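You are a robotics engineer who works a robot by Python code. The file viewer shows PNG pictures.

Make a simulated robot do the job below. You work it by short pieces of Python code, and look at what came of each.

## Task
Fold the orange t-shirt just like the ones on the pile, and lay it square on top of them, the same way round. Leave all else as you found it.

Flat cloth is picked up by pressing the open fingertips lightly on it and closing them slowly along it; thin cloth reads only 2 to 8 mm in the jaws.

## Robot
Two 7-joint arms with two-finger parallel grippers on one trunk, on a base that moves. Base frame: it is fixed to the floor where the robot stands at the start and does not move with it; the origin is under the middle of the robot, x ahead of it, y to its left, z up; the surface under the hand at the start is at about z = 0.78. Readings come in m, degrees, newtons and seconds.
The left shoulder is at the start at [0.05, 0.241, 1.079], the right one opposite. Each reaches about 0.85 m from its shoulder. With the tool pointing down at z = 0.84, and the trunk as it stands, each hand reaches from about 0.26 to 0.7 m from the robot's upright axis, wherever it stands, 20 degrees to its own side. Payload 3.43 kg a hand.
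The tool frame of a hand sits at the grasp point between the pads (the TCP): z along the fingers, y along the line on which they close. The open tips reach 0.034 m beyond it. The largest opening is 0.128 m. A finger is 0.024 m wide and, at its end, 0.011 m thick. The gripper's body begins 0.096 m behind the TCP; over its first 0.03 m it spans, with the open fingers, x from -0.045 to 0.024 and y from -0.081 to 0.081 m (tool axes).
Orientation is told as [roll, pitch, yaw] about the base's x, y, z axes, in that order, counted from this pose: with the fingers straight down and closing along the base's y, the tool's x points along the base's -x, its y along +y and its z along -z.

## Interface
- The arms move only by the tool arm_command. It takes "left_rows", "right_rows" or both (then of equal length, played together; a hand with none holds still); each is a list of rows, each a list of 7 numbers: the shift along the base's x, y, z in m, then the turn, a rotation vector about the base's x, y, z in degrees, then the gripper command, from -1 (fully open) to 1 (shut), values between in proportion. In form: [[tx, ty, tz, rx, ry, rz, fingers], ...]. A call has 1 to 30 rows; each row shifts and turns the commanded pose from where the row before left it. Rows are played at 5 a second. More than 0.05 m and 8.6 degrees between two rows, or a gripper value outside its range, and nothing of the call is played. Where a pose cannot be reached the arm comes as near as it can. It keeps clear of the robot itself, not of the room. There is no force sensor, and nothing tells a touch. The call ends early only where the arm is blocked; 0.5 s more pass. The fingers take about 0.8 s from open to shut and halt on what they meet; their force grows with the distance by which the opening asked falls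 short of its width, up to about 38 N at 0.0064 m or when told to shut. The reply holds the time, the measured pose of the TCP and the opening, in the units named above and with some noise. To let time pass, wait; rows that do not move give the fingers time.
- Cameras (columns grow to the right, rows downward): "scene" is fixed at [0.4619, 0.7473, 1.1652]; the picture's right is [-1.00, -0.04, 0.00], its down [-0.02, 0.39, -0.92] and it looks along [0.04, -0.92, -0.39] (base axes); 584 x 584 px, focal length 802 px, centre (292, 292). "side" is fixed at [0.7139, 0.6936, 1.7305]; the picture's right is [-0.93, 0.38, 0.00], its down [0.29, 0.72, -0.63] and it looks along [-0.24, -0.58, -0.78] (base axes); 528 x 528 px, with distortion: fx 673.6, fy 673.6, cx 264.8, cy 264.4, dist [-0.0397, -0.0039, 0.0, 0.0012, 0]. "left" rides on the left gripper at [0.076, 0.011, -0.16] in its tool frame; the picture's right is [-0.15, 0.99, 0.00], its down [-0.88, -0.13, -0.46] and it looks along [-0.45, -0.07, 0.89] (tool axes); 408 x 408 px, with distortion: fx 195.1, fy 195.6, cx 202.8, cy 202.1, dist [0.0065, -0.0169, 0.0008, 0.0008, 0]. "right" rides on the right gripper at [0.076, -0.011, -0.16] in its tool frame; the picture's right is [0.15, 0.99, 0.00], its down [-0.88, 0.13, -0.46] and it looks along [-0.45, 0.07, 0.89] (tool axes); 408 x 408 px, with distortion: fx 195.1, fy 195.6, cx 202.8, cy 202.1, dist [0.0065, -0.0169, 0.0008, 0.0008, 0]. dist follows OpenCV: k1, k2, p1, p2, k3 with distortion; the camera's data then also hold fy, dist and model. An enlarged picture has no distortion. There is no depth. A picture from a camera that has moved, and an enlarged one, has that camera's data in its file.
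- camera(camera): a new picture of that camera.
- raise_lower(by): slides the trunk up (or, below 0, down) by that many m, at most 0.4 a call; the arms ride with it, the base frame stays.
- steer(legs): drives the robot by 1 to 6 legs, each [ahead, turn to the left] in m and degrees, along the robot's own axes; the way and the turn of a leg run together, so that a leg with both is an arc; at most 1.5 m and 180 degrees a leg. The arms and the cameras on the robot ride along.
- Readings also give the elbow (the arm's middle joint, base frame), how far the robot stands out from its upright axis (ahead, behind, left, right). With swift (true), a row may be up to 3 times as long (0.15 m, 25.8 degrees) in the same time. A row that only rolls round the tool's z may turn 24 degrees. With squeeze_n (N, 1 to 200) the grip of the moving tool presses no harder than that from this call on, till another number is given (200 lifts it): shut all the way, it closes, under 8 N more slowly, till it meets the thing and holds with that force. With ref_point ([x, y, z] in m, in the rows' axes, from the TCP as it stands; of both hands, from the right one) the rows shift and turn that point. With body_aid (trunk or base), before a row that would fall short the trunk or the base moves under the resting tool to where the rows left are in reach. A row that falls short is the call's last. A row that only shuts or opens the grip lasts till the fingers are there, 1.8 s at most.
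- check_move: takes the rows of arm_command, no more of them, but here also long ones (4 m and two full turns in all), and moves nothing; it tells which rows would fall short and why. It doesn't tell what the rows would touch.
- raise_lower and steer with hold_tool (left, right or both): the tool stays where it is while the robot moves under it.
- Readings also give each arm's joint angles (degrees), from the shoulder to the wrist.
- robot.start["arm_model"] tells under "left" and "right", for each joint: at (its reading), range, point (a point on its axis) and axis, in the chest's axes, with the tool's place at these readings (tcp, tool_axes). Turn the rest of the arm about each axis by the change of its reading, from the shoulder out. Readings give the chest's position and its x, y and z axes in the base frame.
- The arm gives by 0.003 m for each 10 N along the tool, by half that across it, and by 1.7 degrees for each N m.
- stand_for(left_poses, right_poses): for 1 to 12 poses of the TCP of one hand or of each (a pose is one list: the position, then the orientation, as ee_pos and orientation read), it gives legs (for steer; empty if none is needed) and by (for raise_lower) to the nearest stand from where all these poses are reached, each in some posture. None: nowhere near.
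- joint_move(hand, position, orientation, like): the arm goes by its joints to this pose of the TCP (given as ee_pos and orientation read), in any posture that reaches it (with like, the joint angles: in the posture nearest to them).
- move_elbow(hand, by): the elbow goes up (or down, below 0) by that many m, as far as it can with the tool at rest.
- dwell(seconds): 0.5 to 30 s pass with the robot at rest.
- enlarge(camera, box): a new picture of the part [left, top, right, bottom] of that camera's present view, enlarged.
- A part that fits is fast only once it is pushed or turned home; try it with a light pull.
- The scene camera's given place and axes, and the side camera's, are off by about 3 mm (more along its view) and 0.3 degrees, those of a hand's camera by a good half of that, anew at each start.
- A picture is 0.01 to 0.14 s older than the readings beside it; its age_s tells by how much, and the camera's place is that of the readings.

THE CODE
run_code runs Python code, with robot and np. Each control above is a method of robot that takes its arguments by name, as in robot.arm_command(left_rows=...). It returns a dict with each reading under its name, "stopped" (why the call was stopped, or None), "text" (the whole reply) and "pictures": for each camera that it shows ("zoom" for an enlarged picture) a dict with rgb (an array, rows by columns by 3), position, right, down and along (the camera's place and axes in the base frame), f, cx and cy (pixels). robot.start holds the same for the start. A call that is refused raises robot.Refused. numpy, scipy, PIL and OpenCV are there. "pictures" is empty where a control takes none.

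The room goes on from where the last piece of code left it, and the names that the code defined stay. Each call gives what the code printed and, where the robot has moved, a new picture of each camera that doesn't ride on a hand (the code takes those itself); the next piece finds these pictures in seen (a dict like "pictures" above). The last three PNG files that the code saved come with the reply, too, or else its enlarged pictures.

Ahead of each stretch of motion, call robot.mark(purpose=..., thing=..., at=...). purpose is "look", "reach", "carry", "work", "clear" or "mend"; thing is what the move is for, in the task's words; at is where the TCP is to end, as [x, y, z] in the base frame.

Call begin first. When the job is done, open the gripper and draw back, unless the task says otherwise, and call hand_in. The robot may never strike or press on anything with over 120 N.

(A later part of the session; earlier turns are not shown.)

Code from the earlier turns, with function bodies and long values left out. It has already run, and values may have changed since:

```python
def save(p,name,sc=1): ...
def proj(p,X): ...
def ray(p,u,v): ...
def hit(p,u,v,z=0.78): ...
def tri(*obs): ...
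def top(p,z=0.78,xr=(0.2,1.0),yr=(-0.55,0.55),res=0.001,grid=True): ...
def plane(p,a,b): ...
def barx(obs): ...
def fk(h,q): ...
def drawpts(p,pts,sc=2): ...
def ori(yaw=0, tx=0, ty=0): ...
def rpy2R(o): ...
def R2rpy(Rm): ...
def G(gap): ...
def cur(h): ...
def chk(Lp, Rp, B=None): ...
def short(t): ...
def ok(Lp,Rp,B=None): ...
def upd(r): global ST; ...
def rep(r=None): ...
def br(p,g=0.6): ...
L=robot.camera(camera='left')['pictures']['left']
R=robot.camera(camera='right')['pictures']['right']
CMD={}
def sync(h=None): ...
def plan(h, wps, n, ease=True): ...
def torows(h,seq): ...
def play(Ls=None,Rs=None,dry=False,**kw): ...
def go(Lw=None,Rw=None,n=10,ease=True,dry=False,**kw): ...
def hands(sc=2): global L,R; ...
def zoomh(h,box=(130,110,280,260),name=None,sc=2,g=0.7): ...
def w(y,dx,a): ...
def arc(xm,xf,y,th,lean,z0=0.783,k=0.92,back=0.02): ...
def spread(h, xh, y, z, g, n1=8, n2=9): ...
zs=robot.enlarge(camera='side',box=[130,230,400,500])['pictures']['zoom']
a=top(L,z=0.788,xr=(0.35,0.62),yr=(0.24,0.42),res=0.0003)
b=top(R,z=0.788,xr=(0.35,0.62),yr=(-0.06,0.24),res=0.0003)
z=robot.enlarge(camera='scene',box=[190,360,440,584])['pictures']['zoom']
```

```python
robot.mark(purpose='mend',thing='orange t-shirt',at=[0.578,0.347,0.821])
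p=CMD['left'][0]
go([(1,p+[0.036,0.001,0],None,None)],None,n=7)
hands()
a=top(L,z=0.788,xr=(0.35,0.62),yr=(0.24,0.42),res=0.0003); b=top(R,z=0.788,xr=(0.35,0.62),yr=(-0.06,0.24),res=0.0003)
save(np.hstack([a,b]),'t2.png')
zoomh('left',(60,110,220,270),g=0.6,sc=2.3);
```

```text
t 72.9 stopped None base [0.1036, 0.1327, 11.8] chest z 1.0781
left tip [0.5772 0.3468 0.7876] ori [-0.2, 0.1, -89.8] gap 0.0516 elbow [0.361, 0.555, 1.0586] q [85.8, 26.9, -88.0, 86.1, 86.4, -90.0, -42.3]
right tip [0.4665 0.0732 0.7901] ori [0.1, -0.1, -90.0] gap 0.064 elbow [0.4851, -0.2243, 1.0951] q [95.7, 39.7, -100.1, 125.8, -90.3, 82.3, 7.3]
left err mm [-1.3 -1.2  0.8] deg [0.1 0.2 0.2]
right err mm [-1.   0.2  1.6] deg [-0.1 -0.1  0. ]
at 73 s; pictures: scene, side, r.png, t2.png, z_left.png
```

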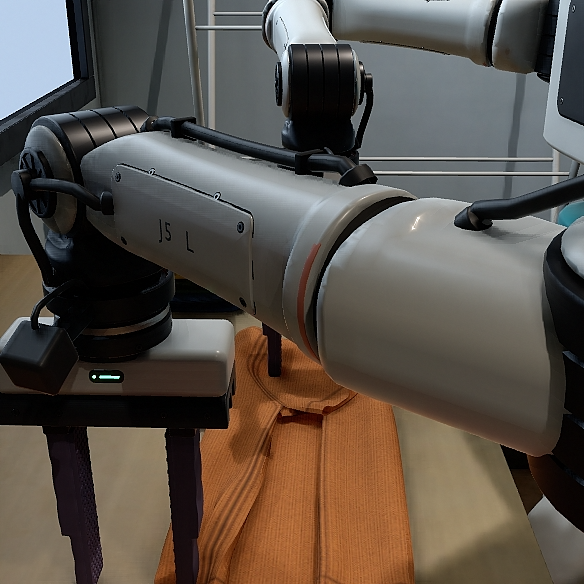

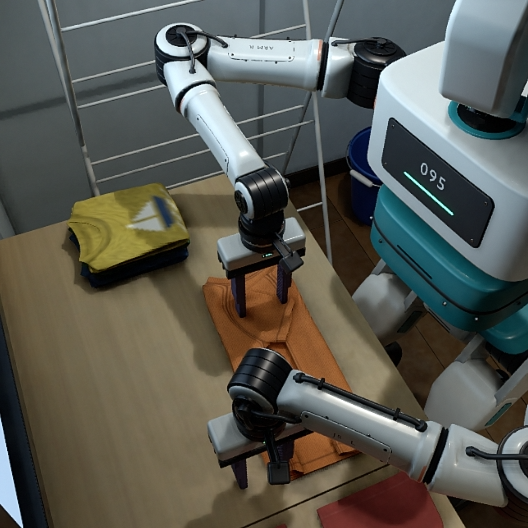

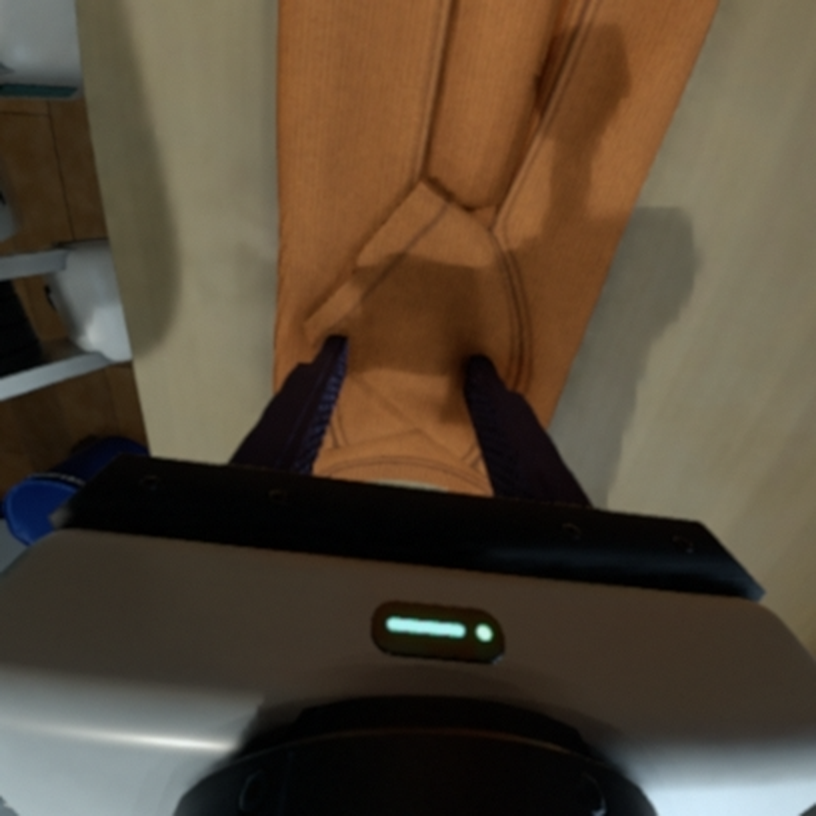

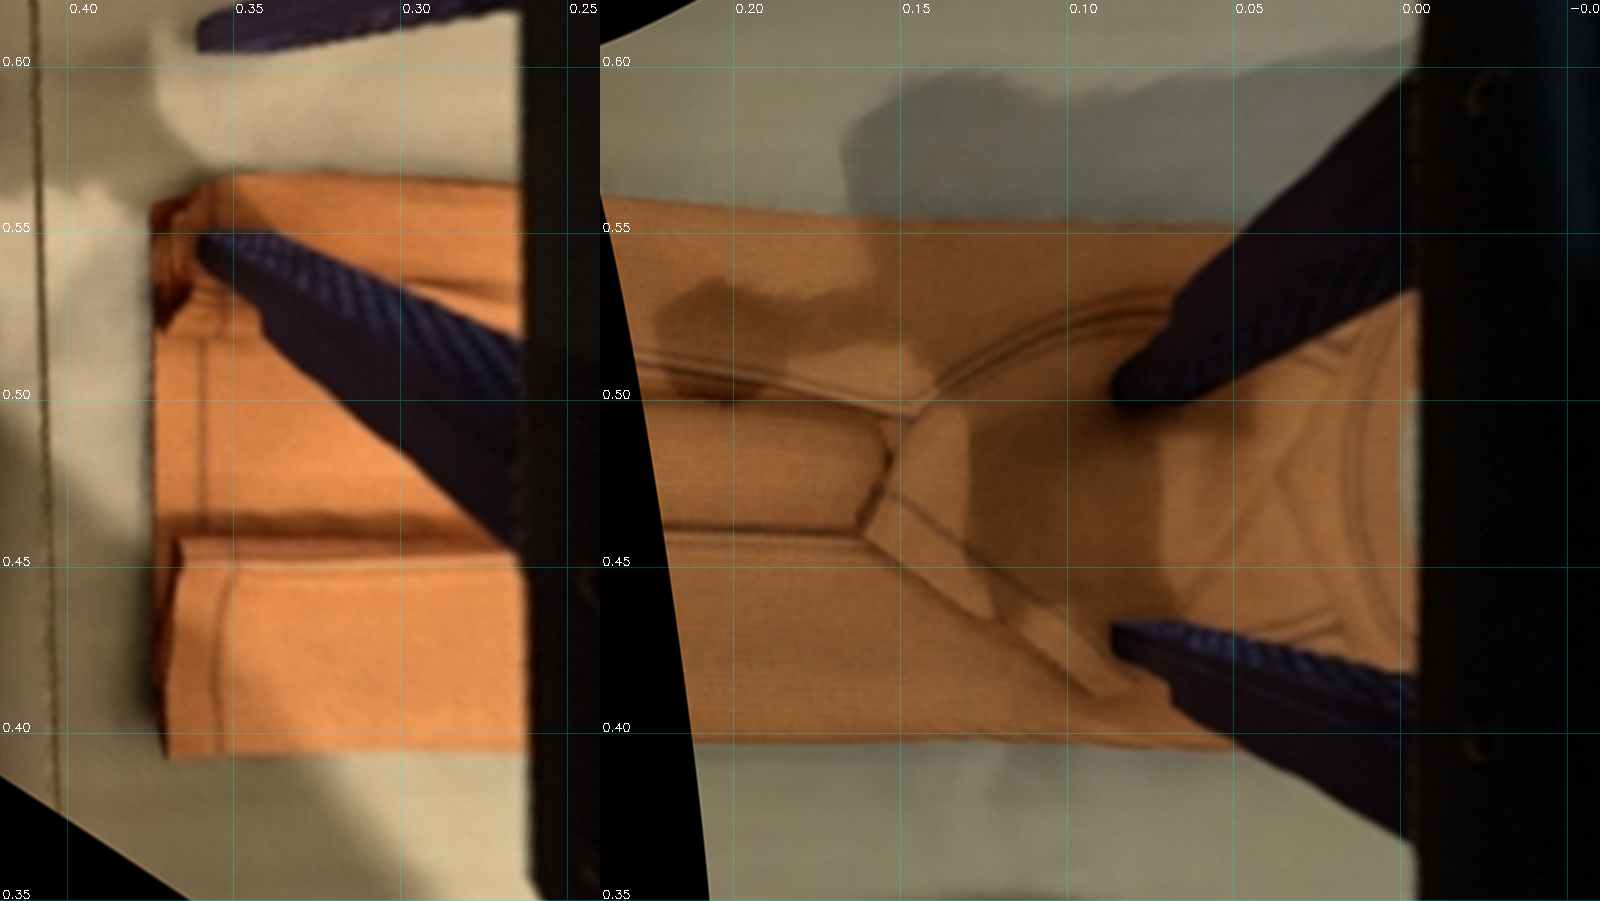

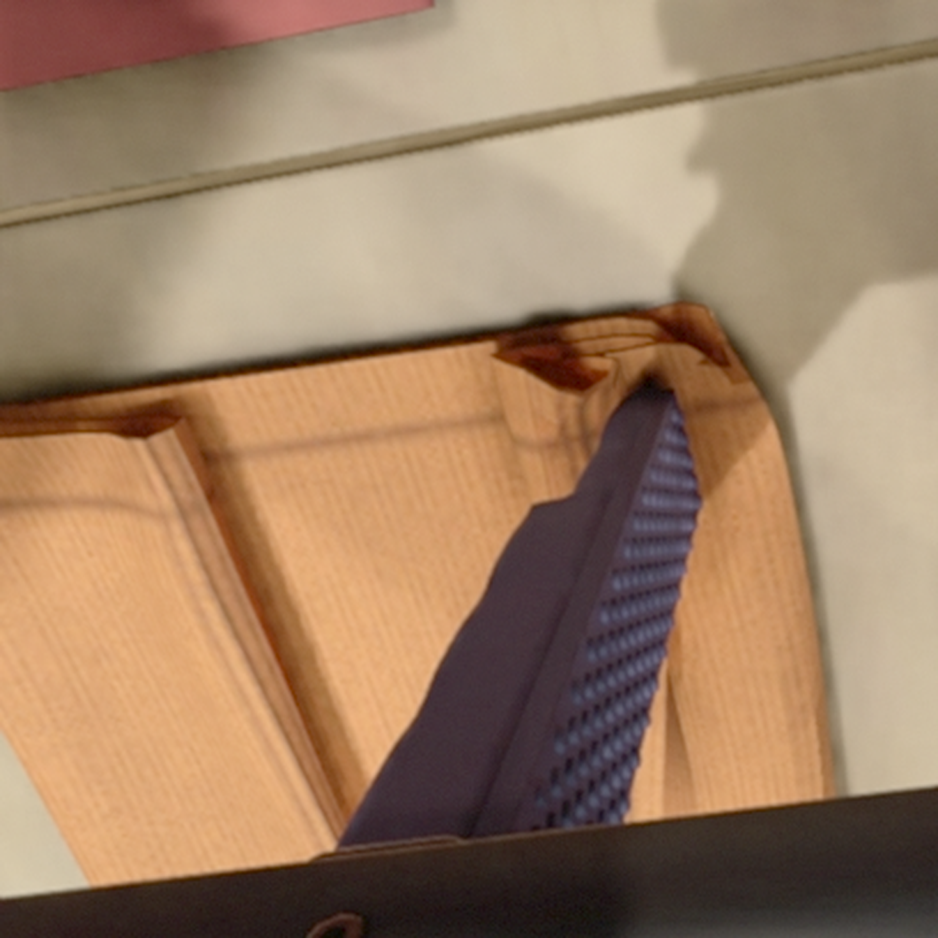

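```python
n,f=0.413,0.543
for la,ra in [(10,0),(8,-3),(12,3)]:
    print(la,ra,'start:',short(chk([((.50,.36,.83),ori(-45,5)),((n,.355,.82),ori(0,la)),((n,.355,.785),ori(0,la)),((n,.19,.95),ori(0,la))],
              [((.50,.12,.84),ori(-135,0)),((f,.355,.82),ori(-180,ra)),((f,.355,.785),ori(-180,ra)),((f,.19,.95),ori(-180,ra))])))
for hd in (0,-5,-10):
  B=(0.1036,0.1327,hd)
  for ty in (0,15,25):
    print(hd,ty,'end:',short(chk([((.50,.36,.83),ori(-45,5)),((n,.19,.95),ori(0,7)),((n,0.01,.81),ori(0,7,ty)),((n,.15,.79),ori(0,7))],
              [((.50,.12,.84),ori(-135,0)),((f,.19,.95),ori(-180,-3)),((f,0.01,.81),ori(-180,-3,ty)),((f,.15,.79),ori(-180,-3))],B)))
for hd in (-5,-10,-15):
  B=(0.1036,0.1327,hd)
  print(hd,'place:',short(chk([((.50,.36,.83),ori(-45,5)),((n,.15,.79),ori(0,7)),((n+.05,.1,1.02),ori(-20,10)),((.74,-.092,1.04),ori(-90,45,-6)),((.56,-.092,.86),ori(-90,40,-6))],
              [((.50,.12,.84),ori(-135,0)),((f,.15,.79),ori(-180,-3)),((f+.05,.05,1.02),ori(-200,0)),((.74,-.222,1.04),ori(-270,45,6)),((.56,-.222,.86),ori(-270,40,6))],B)))
```

```text
10 0 start: every row is in reach
8 -3 start: every row is in reach
12 3 start: every row is in reach
0 0 end: every row is in reach
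0 15 end: left hand would fall short: row 3 (row 3: the arm would meet the robot's body; short by 0.024 m and 2.0 degrees; another posture of the arm reaches the last pose
0 25 end: left hand would fall short: row 3, 4 (row 3: the arm would meet the robot's body; short by 0.06 m and 6.0 degrees; another posture of the arm reaches the last pose
-5 0 end: every row is in reach
-5 15 end: every row is in reach
-5 25 end: left hand would fall short: row 3 (row 3: the arm would meet the robot's body; short by 0.042 m and 4.0 degrees; another posture of the arm reaches the last pose
-10 0 end: every row is in reach
-10 15 end: every row is in reach
-10 25 end: left hand would fall short: row 3 (row 3: the arm would meet the robot's body; short by 0.017 m and 2.0 degrees; another posture of the arm reaches the last pose
-5 place: left hand would fall short: row 4, 5 (row 4: the arm would meet the robot's body; short by 0.075 m and 17.0 degrees; no clear posture reaches the last pose from here
-10 place: every row is in reach
-15 place: every row is in reach
at 73 s; pictures: scene, side
```

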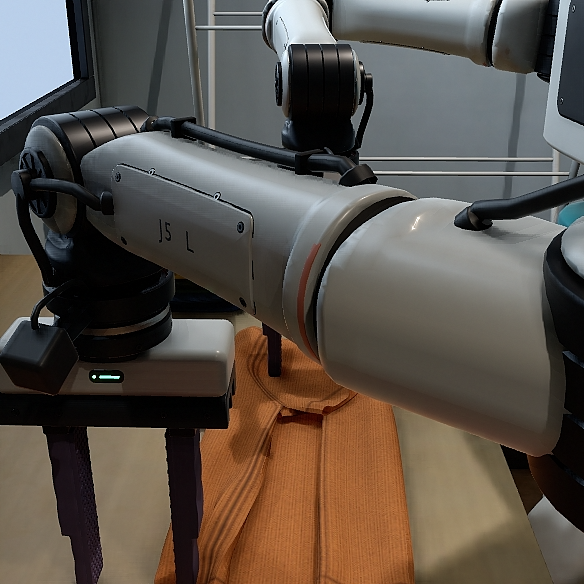

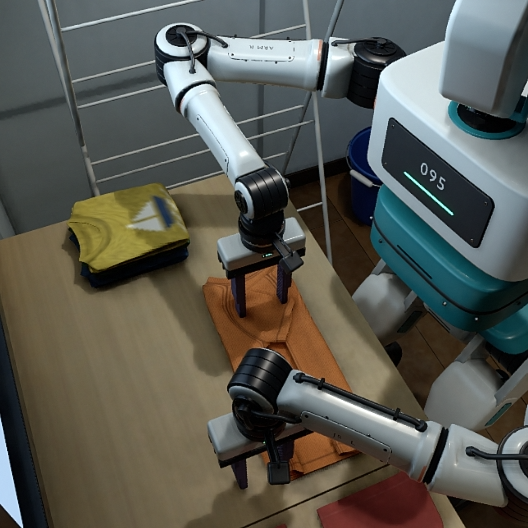

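```python
robot.mark(purpose='reach',thing='orange t-shirt',at=[0.411,0.345,0.82])
pl=CMD['left'][0]; pr=CMD['right'][0]
go([(0.14,pl+[0,0,0.03],None,None),(0.6,(0.45,0.362,0.84),ori(-25,6),0.04),(0.85,(0.412,0.347,0.825),ori(0,8),0.034),(1,(0.411,0.345,0.81),None,None)],
   [(0.14,pr+[0,0,0.032],None,None),(0.55,(0.53,0.20,0.845),ori(-150,-1),0.045),(0.87,(0.545,0.335,0.827),ori(-180,-3),0.034),(1,(0.545,0.345,0.81),None,None)],n=22)
hands()
a=top(L,z=0.790,xr=(0.35,0.62),yr=(0.24,0.42),res=0.0003); b=top(R,z=0.790,xr=(0.35,0.62),yr=(0.24,0.42),res=0.0003)
save(np.hstack([a,b]),'t2.png')
```

```text
t 77.9 stopped None base [0.1036, 0.1327, 11.8] chest z 1.0803
left tip [0.4109 0.3434 0.8086] ori [-0.1, -7.9, 0.0] gap 0.0346 elbow [0.2851, 0.6331, 1.0612] q [85.3, 46.6, -85.9, 135.2, 80.5, -91.0, 76.5]
right tip [0.5437 0.3452 0.8098] ori [0.0, -3.2, -180.0] gap 0.0341 elbow [0.4715, 0.0583, 1.1018] q [95.1, -14.5, -98.9, 51.5, -76.7, 85.9, 76.5]
left err mm [-0.1 -1.6 -1.4] deg [-0.1  0.1 -0. ]
right err mm [-1.3  0.2 -0.2] deg [-0.   0.2  0. ]
at 78 s; pictures: scene, side, l.png, r.png, t2.png
```

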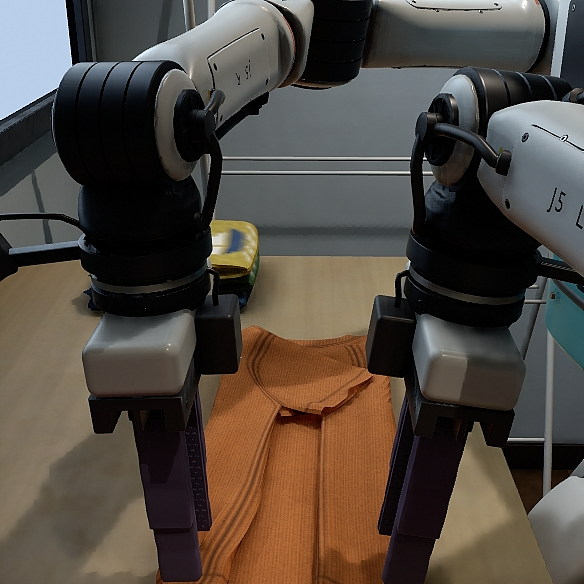

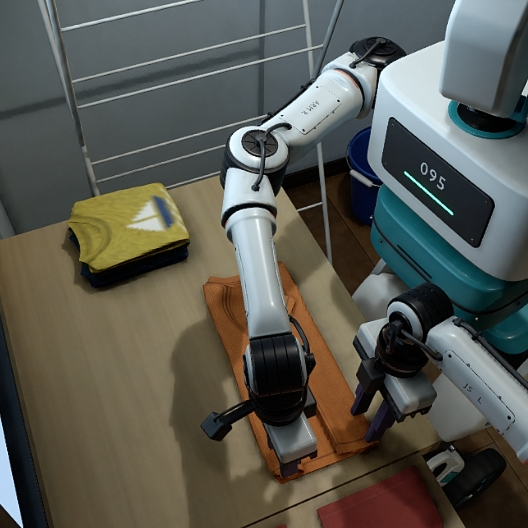

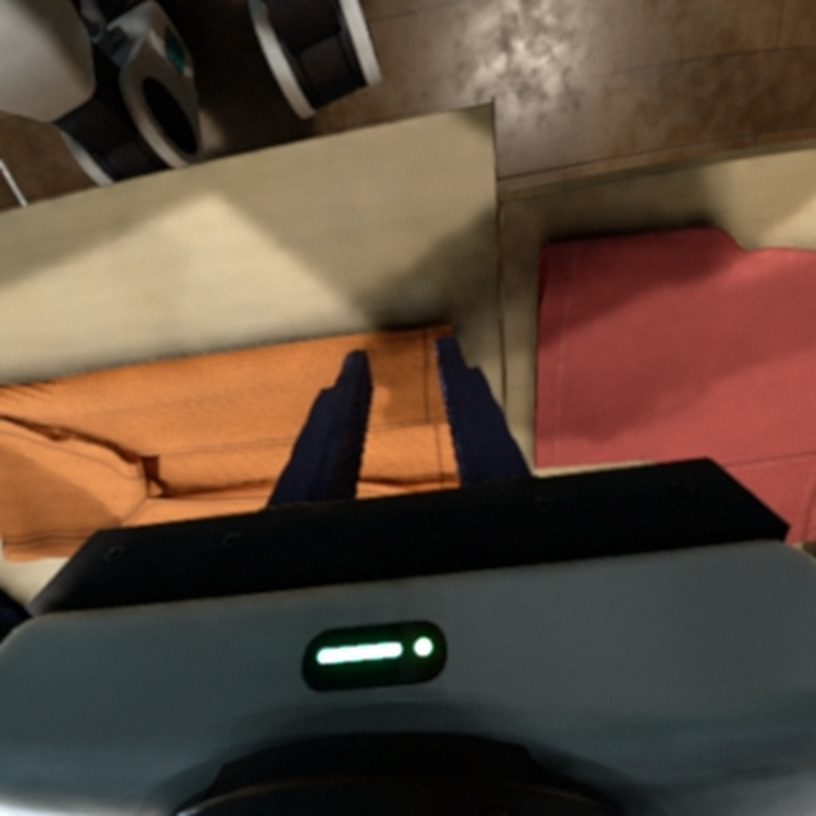

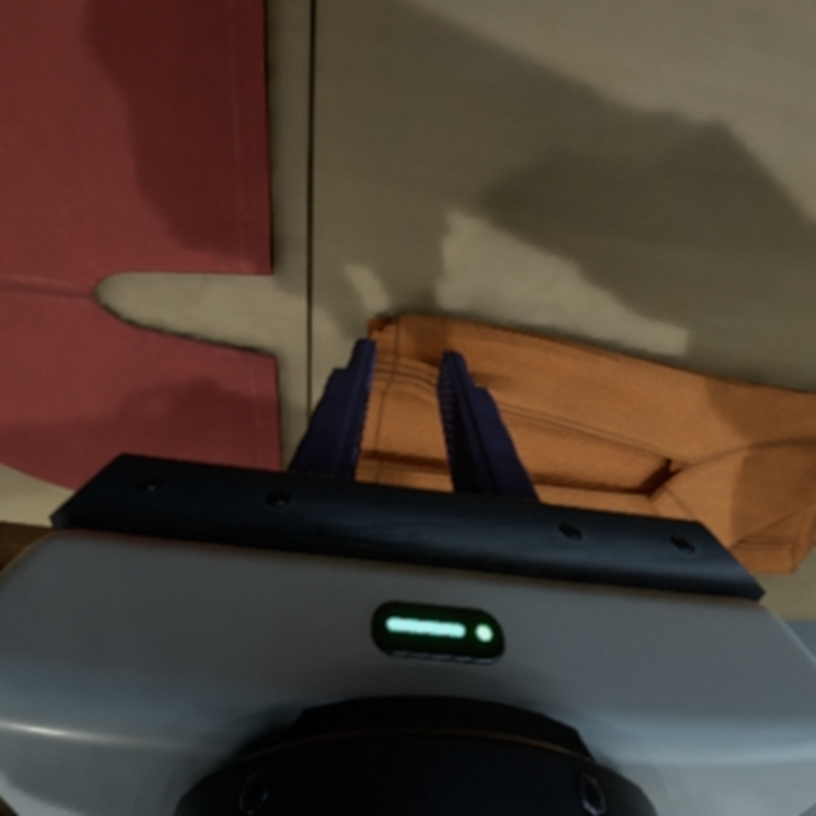

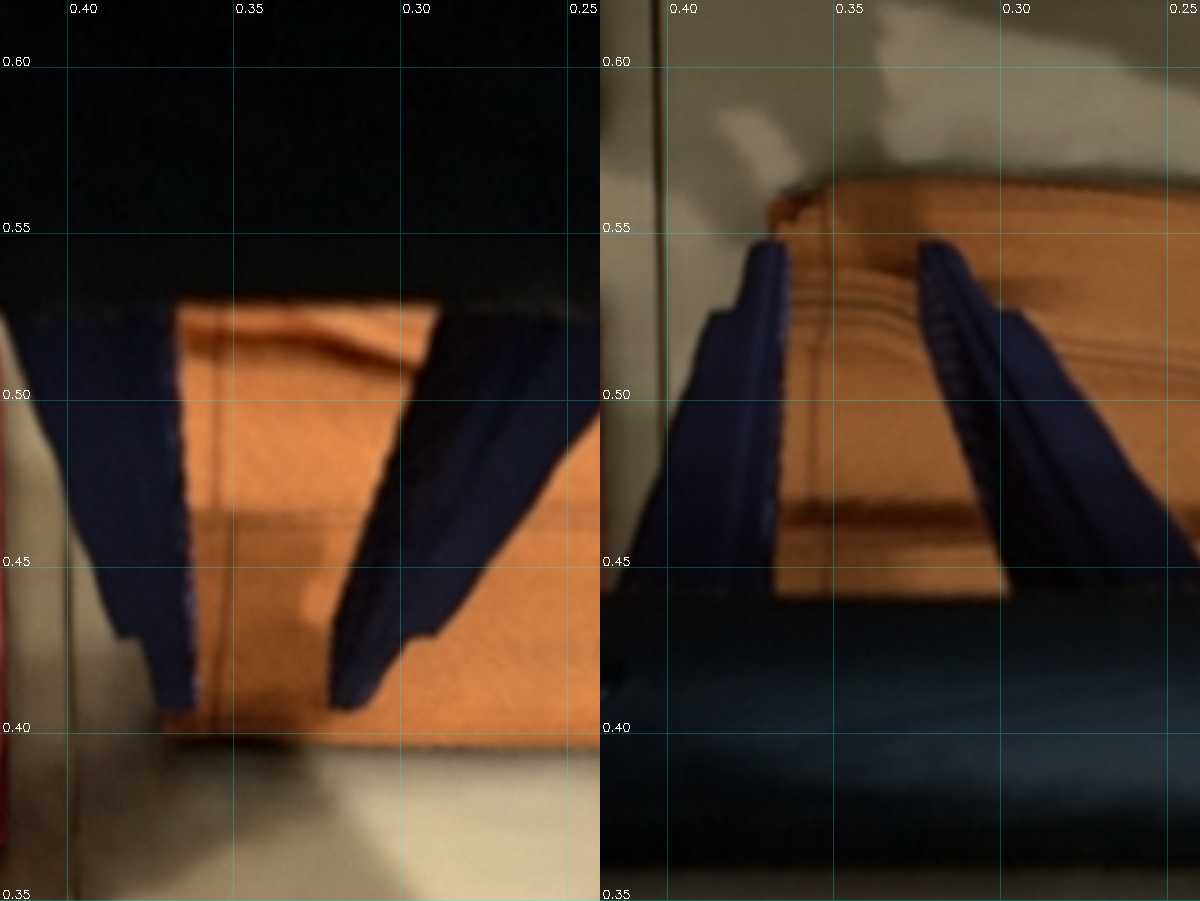

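```python
robot.mark(purpose='reach',thing='orange t-shirt',at=[0.412,0.335,0.819])
Ls=plan('left',[(0.22,(0.412,0.347,0.791),ori(0,4),None),(0.33,(0.412,0.347,0.7838),None,None),(0.4,None,None,None),(0.9,(0.412,0.333,0.7840),None,0.0),(1,None,None,None)],15,ease=False)
Rs=plan('right',[(0.22,(0.546,0.3445,0.792),ori(-180,-2),None),(0.33,(0.546,0.3445,0.7842),None,None),(0.4,None,None,None),(0.9,(0.546,0.3305,0.7844),None,0.0),(1,None,None,None)],15,ease=False)
play(Ls,Rs)
zoomh('left',(120,100,290,270),g=0.55); zoomh('right',(120,100,290,270),g=0.55)
z=robot.enlarge(camera='side',box=[260,390,390,520])['pictures']['zoom']; save(br(z,0.6),'z1.png',1.8)
```

```text
t 86.2 stopped None base [0.1036, 0.1327, 11.8] chest z 1.0803
left tip [0.4124 0.3324 0.7847] ori [-0.1, -4.4, 0.1] gap 0.0073 elbow [0.3014, 0.6171, 1.0468] q [82.4, 43.2, -87.6, 130.9, 79.8, -90.3, 75.9]
right tip [0.5451 0.3312 0.7853] ori [-0.3, -1.9, 179.9] gap 0.0033 elbow [0.4808, 0.0419, 1.0936] q [93.6, -10.9, -100.9, 58.1, -78.9, 82.2, 79.5]
left err mm [ 0.4 -0.6  0.7] deg [-0.1 -0.4  0.1]
right err mm [-0.9  0.7  0.9] deg [ 0.3 -0.1 -0.1]
at 86 s; pictures: scene, side, z_left.png, z_right.png, z1.png
```

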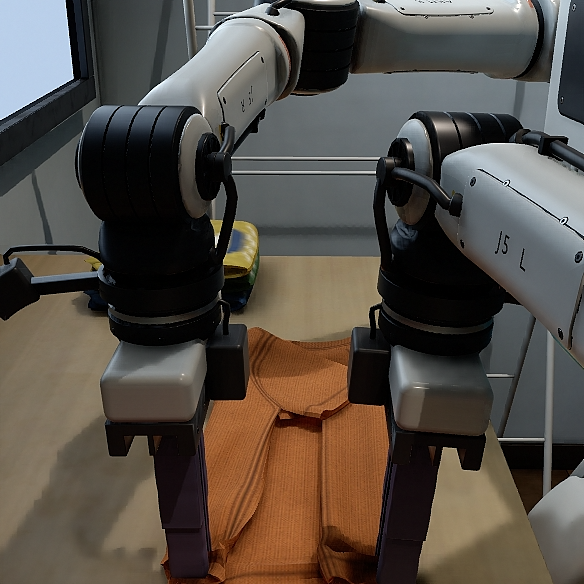

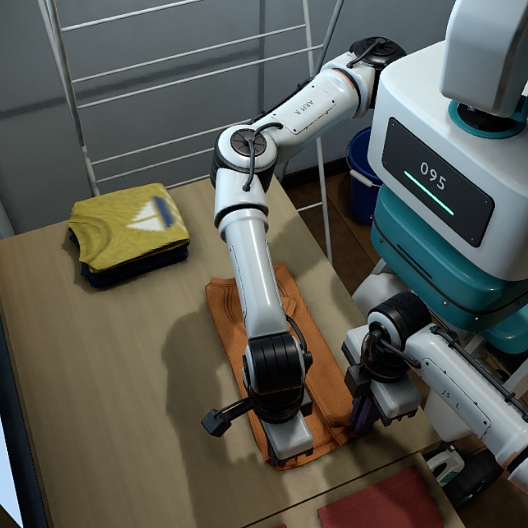

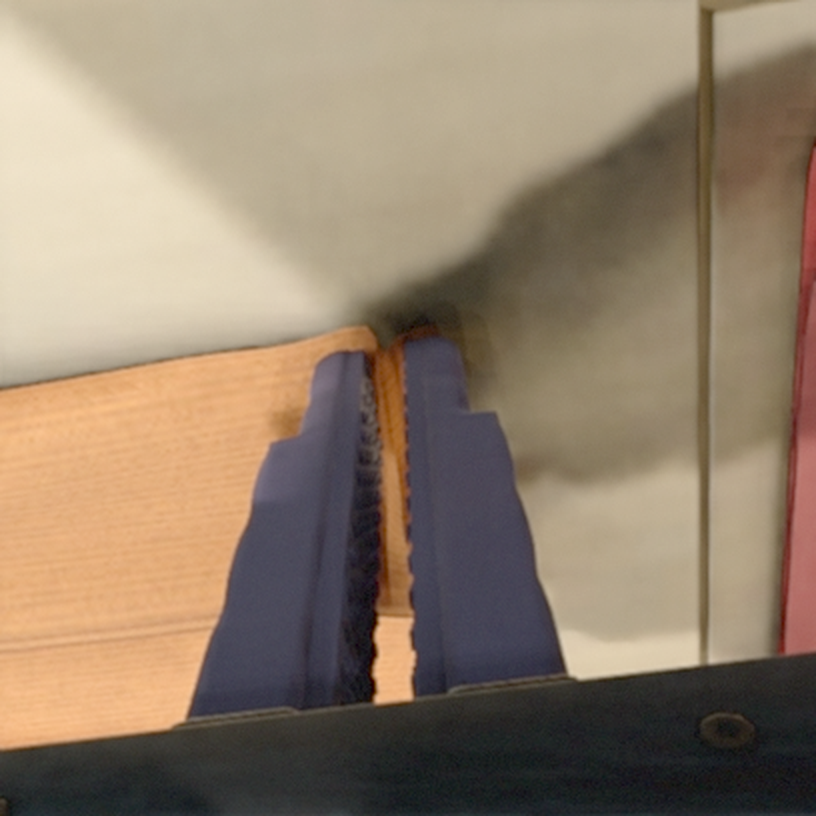

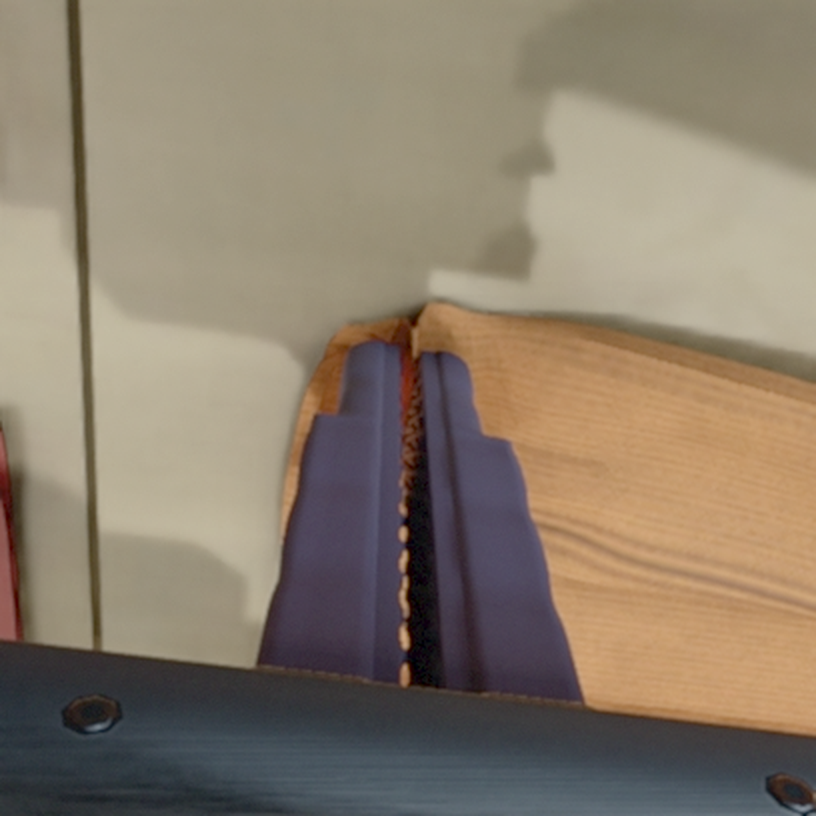

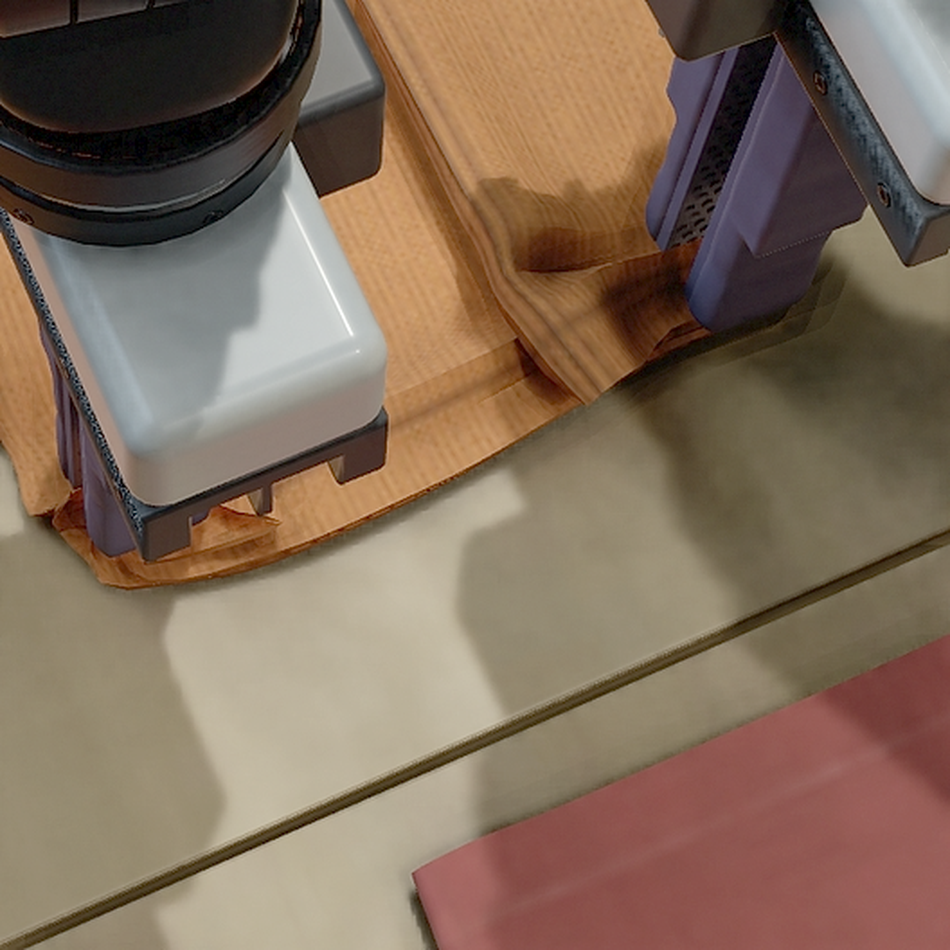

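```python
robot.mark(purpose='work',thing='orange t-shirt',at=[0.412,0.187,0.953])
def w(x,yaw,a,dy): return [(0.36,(x,0.303+dy,0.848),ori(yaw,a,0),0),(0.7,(x,0.25+dy,0.898),ori(yaw,a,2),0),(1,(x,0.187+dy,0.919),ori(yaw,a,5),0)]
go(w(0.412,0,4,0.001),w(0.546,-180,-2,-0.001),n=13)
hands()
z=robot.enlarge(camera='scene',box=[160,180,460,480])['pictures']['zoom']; save(br(z,0.65),'z1.png',1.7)
```

```text
t 89.3 stopped None base [0.1036, 0.1327, 11.8] chest z 1.0797
left tip [0.4107 0.187  0.9186] ori [4.8, -3.9, -0.2] gap 0.0073 elbow [0.388, 0.4611, 1.1637] q [104.7, 8.5, -81.8, 112.1, 103.8, -99.0, 93.2]
right tip [0.5449 0.1859 0.9197] ori [-5.2, -2.1, -179.8] gap 0.0029 elbow [0.5004, -0.131, 1.1618] q [106.4, 21.7, -91.4, 92.7, -71.8, 89.1, 83.0]
left err mm [-1.3 -1.  -0.4] deg [-0.2  0.1  0.1]
right err mm [-1.1 -0.1  0.7] deg [0.2 0.1 0. ]
at 90 s; pictures: scene, side, l.png, r.png, z1.png
```

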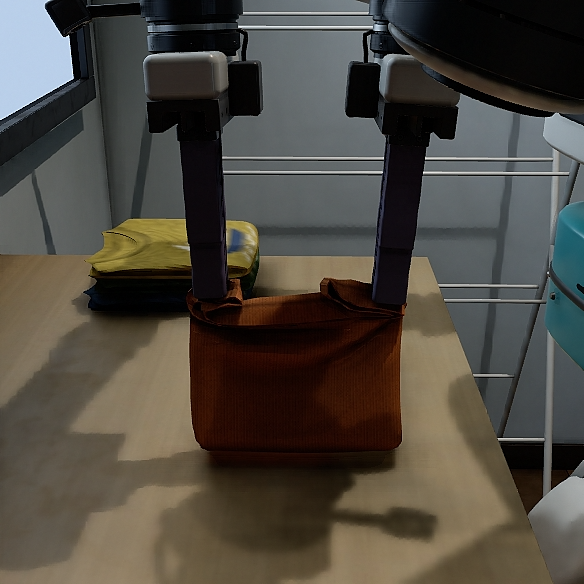

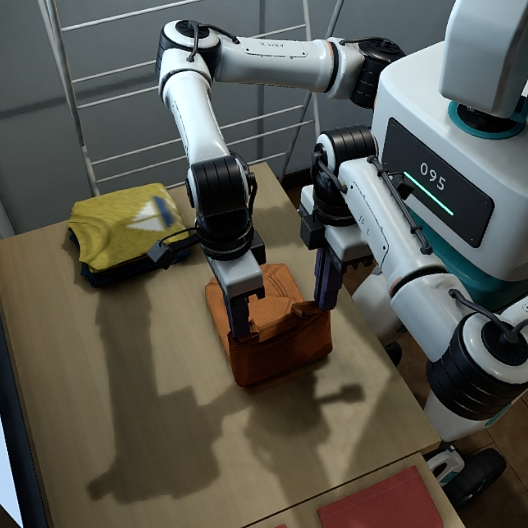

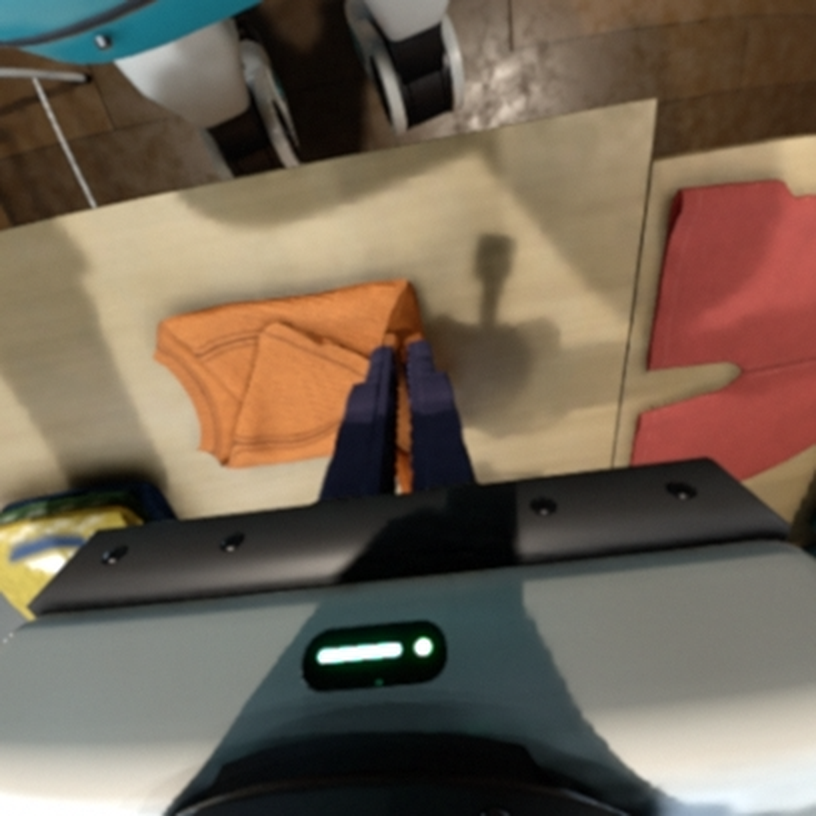

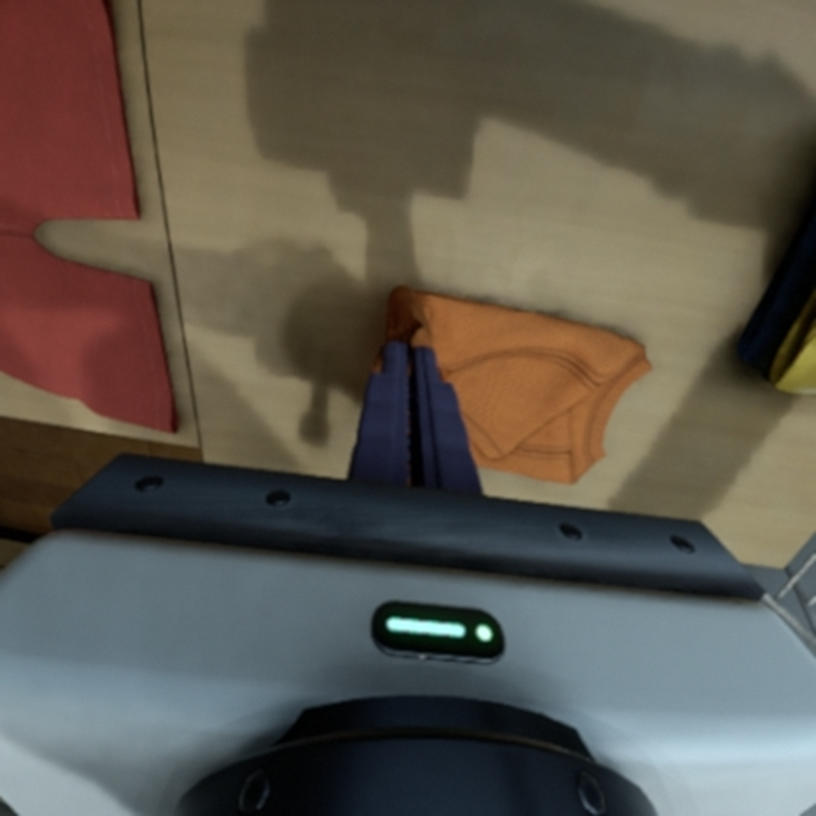

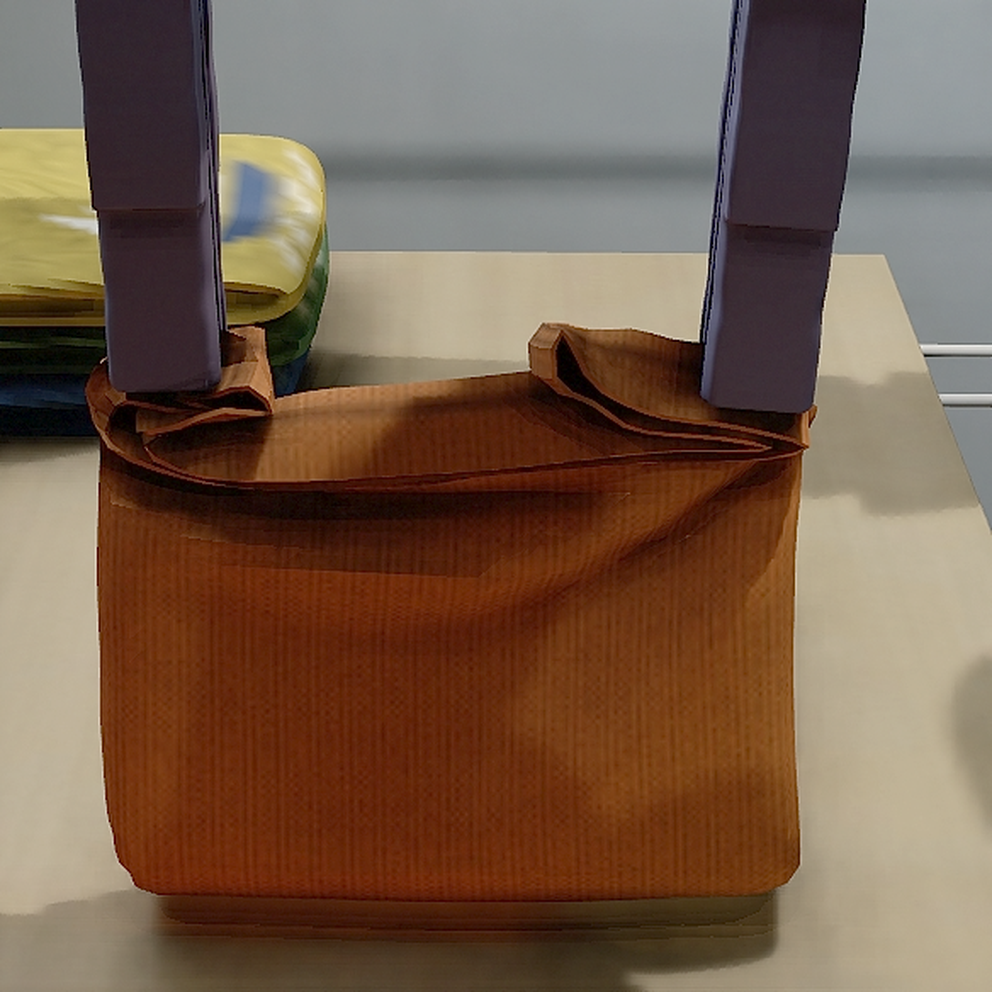

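```python
print('fold near',hit(L,408/2,281/2,0.795).round(3),'fold far',hit(R,398/2,288/2,0.795).round(3))
print('collar tips',hit(L,154/2,358/2,0.784).round(3),hit(R,651/2,367/2,0.784).round(3))
robot.mark(purpose='work',thing='orange t-shirt',at=[0.412,0.02,0.845])
r=upd(robot.steer(legs=[[0.0,-23]],hold_tool='both')); rep(); print(r['text'][:200])
for h in('left','right'):
    p,Rm=cur(h); print(h,'err mm',((p+0.034*Rm[:,2]-CMD[h][0])*1000).round(1))
```

```text
fold near [0.397 0.203 0.795] fold far [0.556 0.206 0.795]
collar tips [ 0.426 -0.019  0.784] [ 0.524 -0.017  0.784]
t 93.7 stopped None base [0.1042, 0.1295, -10.6] chest z 1.0797
left tip [0.4121 0.1893 0.9171] ori [4.9, -3.7, 0.1] gap 0.0073 elbow [0.4891, 0.449, 1.1528] q [105.4, 31.2, -80.5, 130.1, 109.6, -100.6, 111.9]
right tip [0.5443 0.1897 0.919 ] ori [-5.1, -1.8, -179.6] gap 0.0029 elbow [0.4092, -0.0977, 1.1579] q [105.0, -10.4, -88.9, 64.2, -72.0, 91.2, 64.4]
t: 93.7
left_ee_pos: [0.4099, 0.1864, 0.9509]
left_orientation: [4.9, -3.7, 0.1]
left_finger_gap: 0.0073
left_joint angles: [105.4, 31.2, -80.5, 130.1, 109.6, -100.6, 111.9]
left_elbow: [0.4891, 0.449
left err mm [ 0.1  1.3 -1.9]
right err mm [-1.7  3.7 -0. ]
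at 94 s; pictures: scene, side
```

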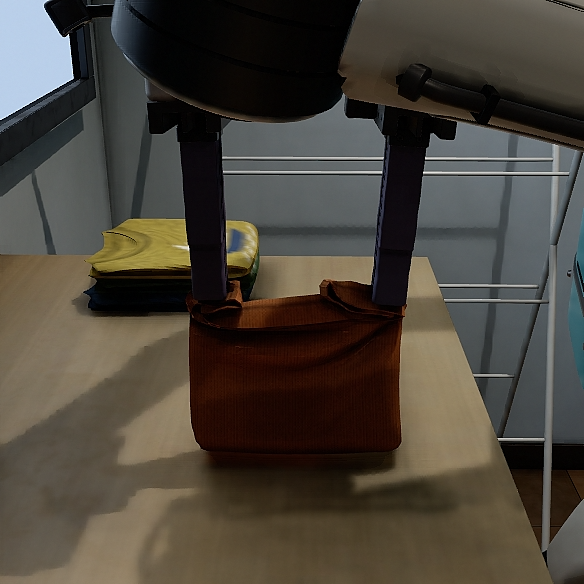

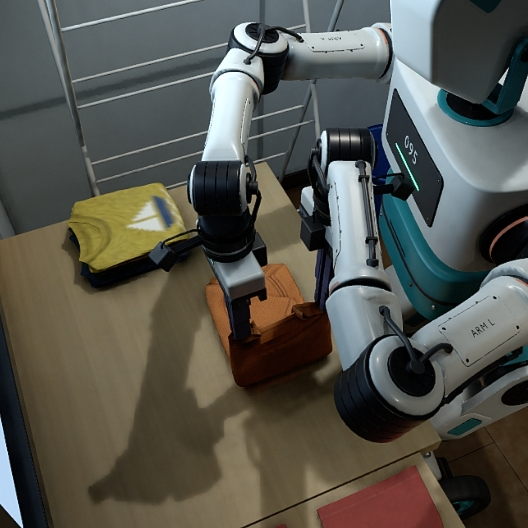

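```python
sync()
robot.mark(purpose='work',thing='orange t-shirt',at=[0.412,0.03,0.852])
def w(x,yaw,a,dy): return [(0.38,(x,0.115+dy,0.903),ori(yaw,a,10),0),(0.74,(x,0.06+dy,0.860),ori(yaw,a,16),0),(1,(x,0.036+dy,0.820),ori(yaw,a,20),0)]
go(w(0.411,0,4,0.0),w(0.544,-180,-2,0.0),n=14)
hands()
zs=robot.enlarge(camera='side',box=[180,230,360,410])['pictures']['zoom']; save(br(zs,0.7),'z1.png',2)
a=top(L,z=0.790,xr=(0.35,0.60),yr=(-0.06,0.24),res=0.0005); b=top(R,z=0.790,xr=(0.35,0.60),yr=(-0.06,0.24),res=0.0005)
save(np.hstack([a,b]),'t2.png')
```

```text
t 97.0 stopped None base [0.1042, 0.1295, -10.6] chest z 1.0802
left tip [0.4087 0.0356 0.8202] ori [19.9, -3.9, -1.1] gap 0.0066 elbow [0.4755, 0.225, 1.1259] q [100.1, -10.9, -99.3, 90.8, 103.0, -98.9, 110.3]
right tip [0.5452 0.0351 0.8196] ori [-19.9, -1.8, -179.2] gap 0.0029 elbow [0.367, -0.2905, 1.0777] q [89.0, 27.1, -89.8, 92.9, -77.5, 74.8, 52.5]
left err mm [-2.3 -0.4  0.2] deg [-0.1 -0.1  0.3]
right err mm [ 1.2 -0.9 -0.4] deg [-0.1 -0.1  0.1]
at 98 s; pictures: scene, side, r.png, z1.png, t2.png
```

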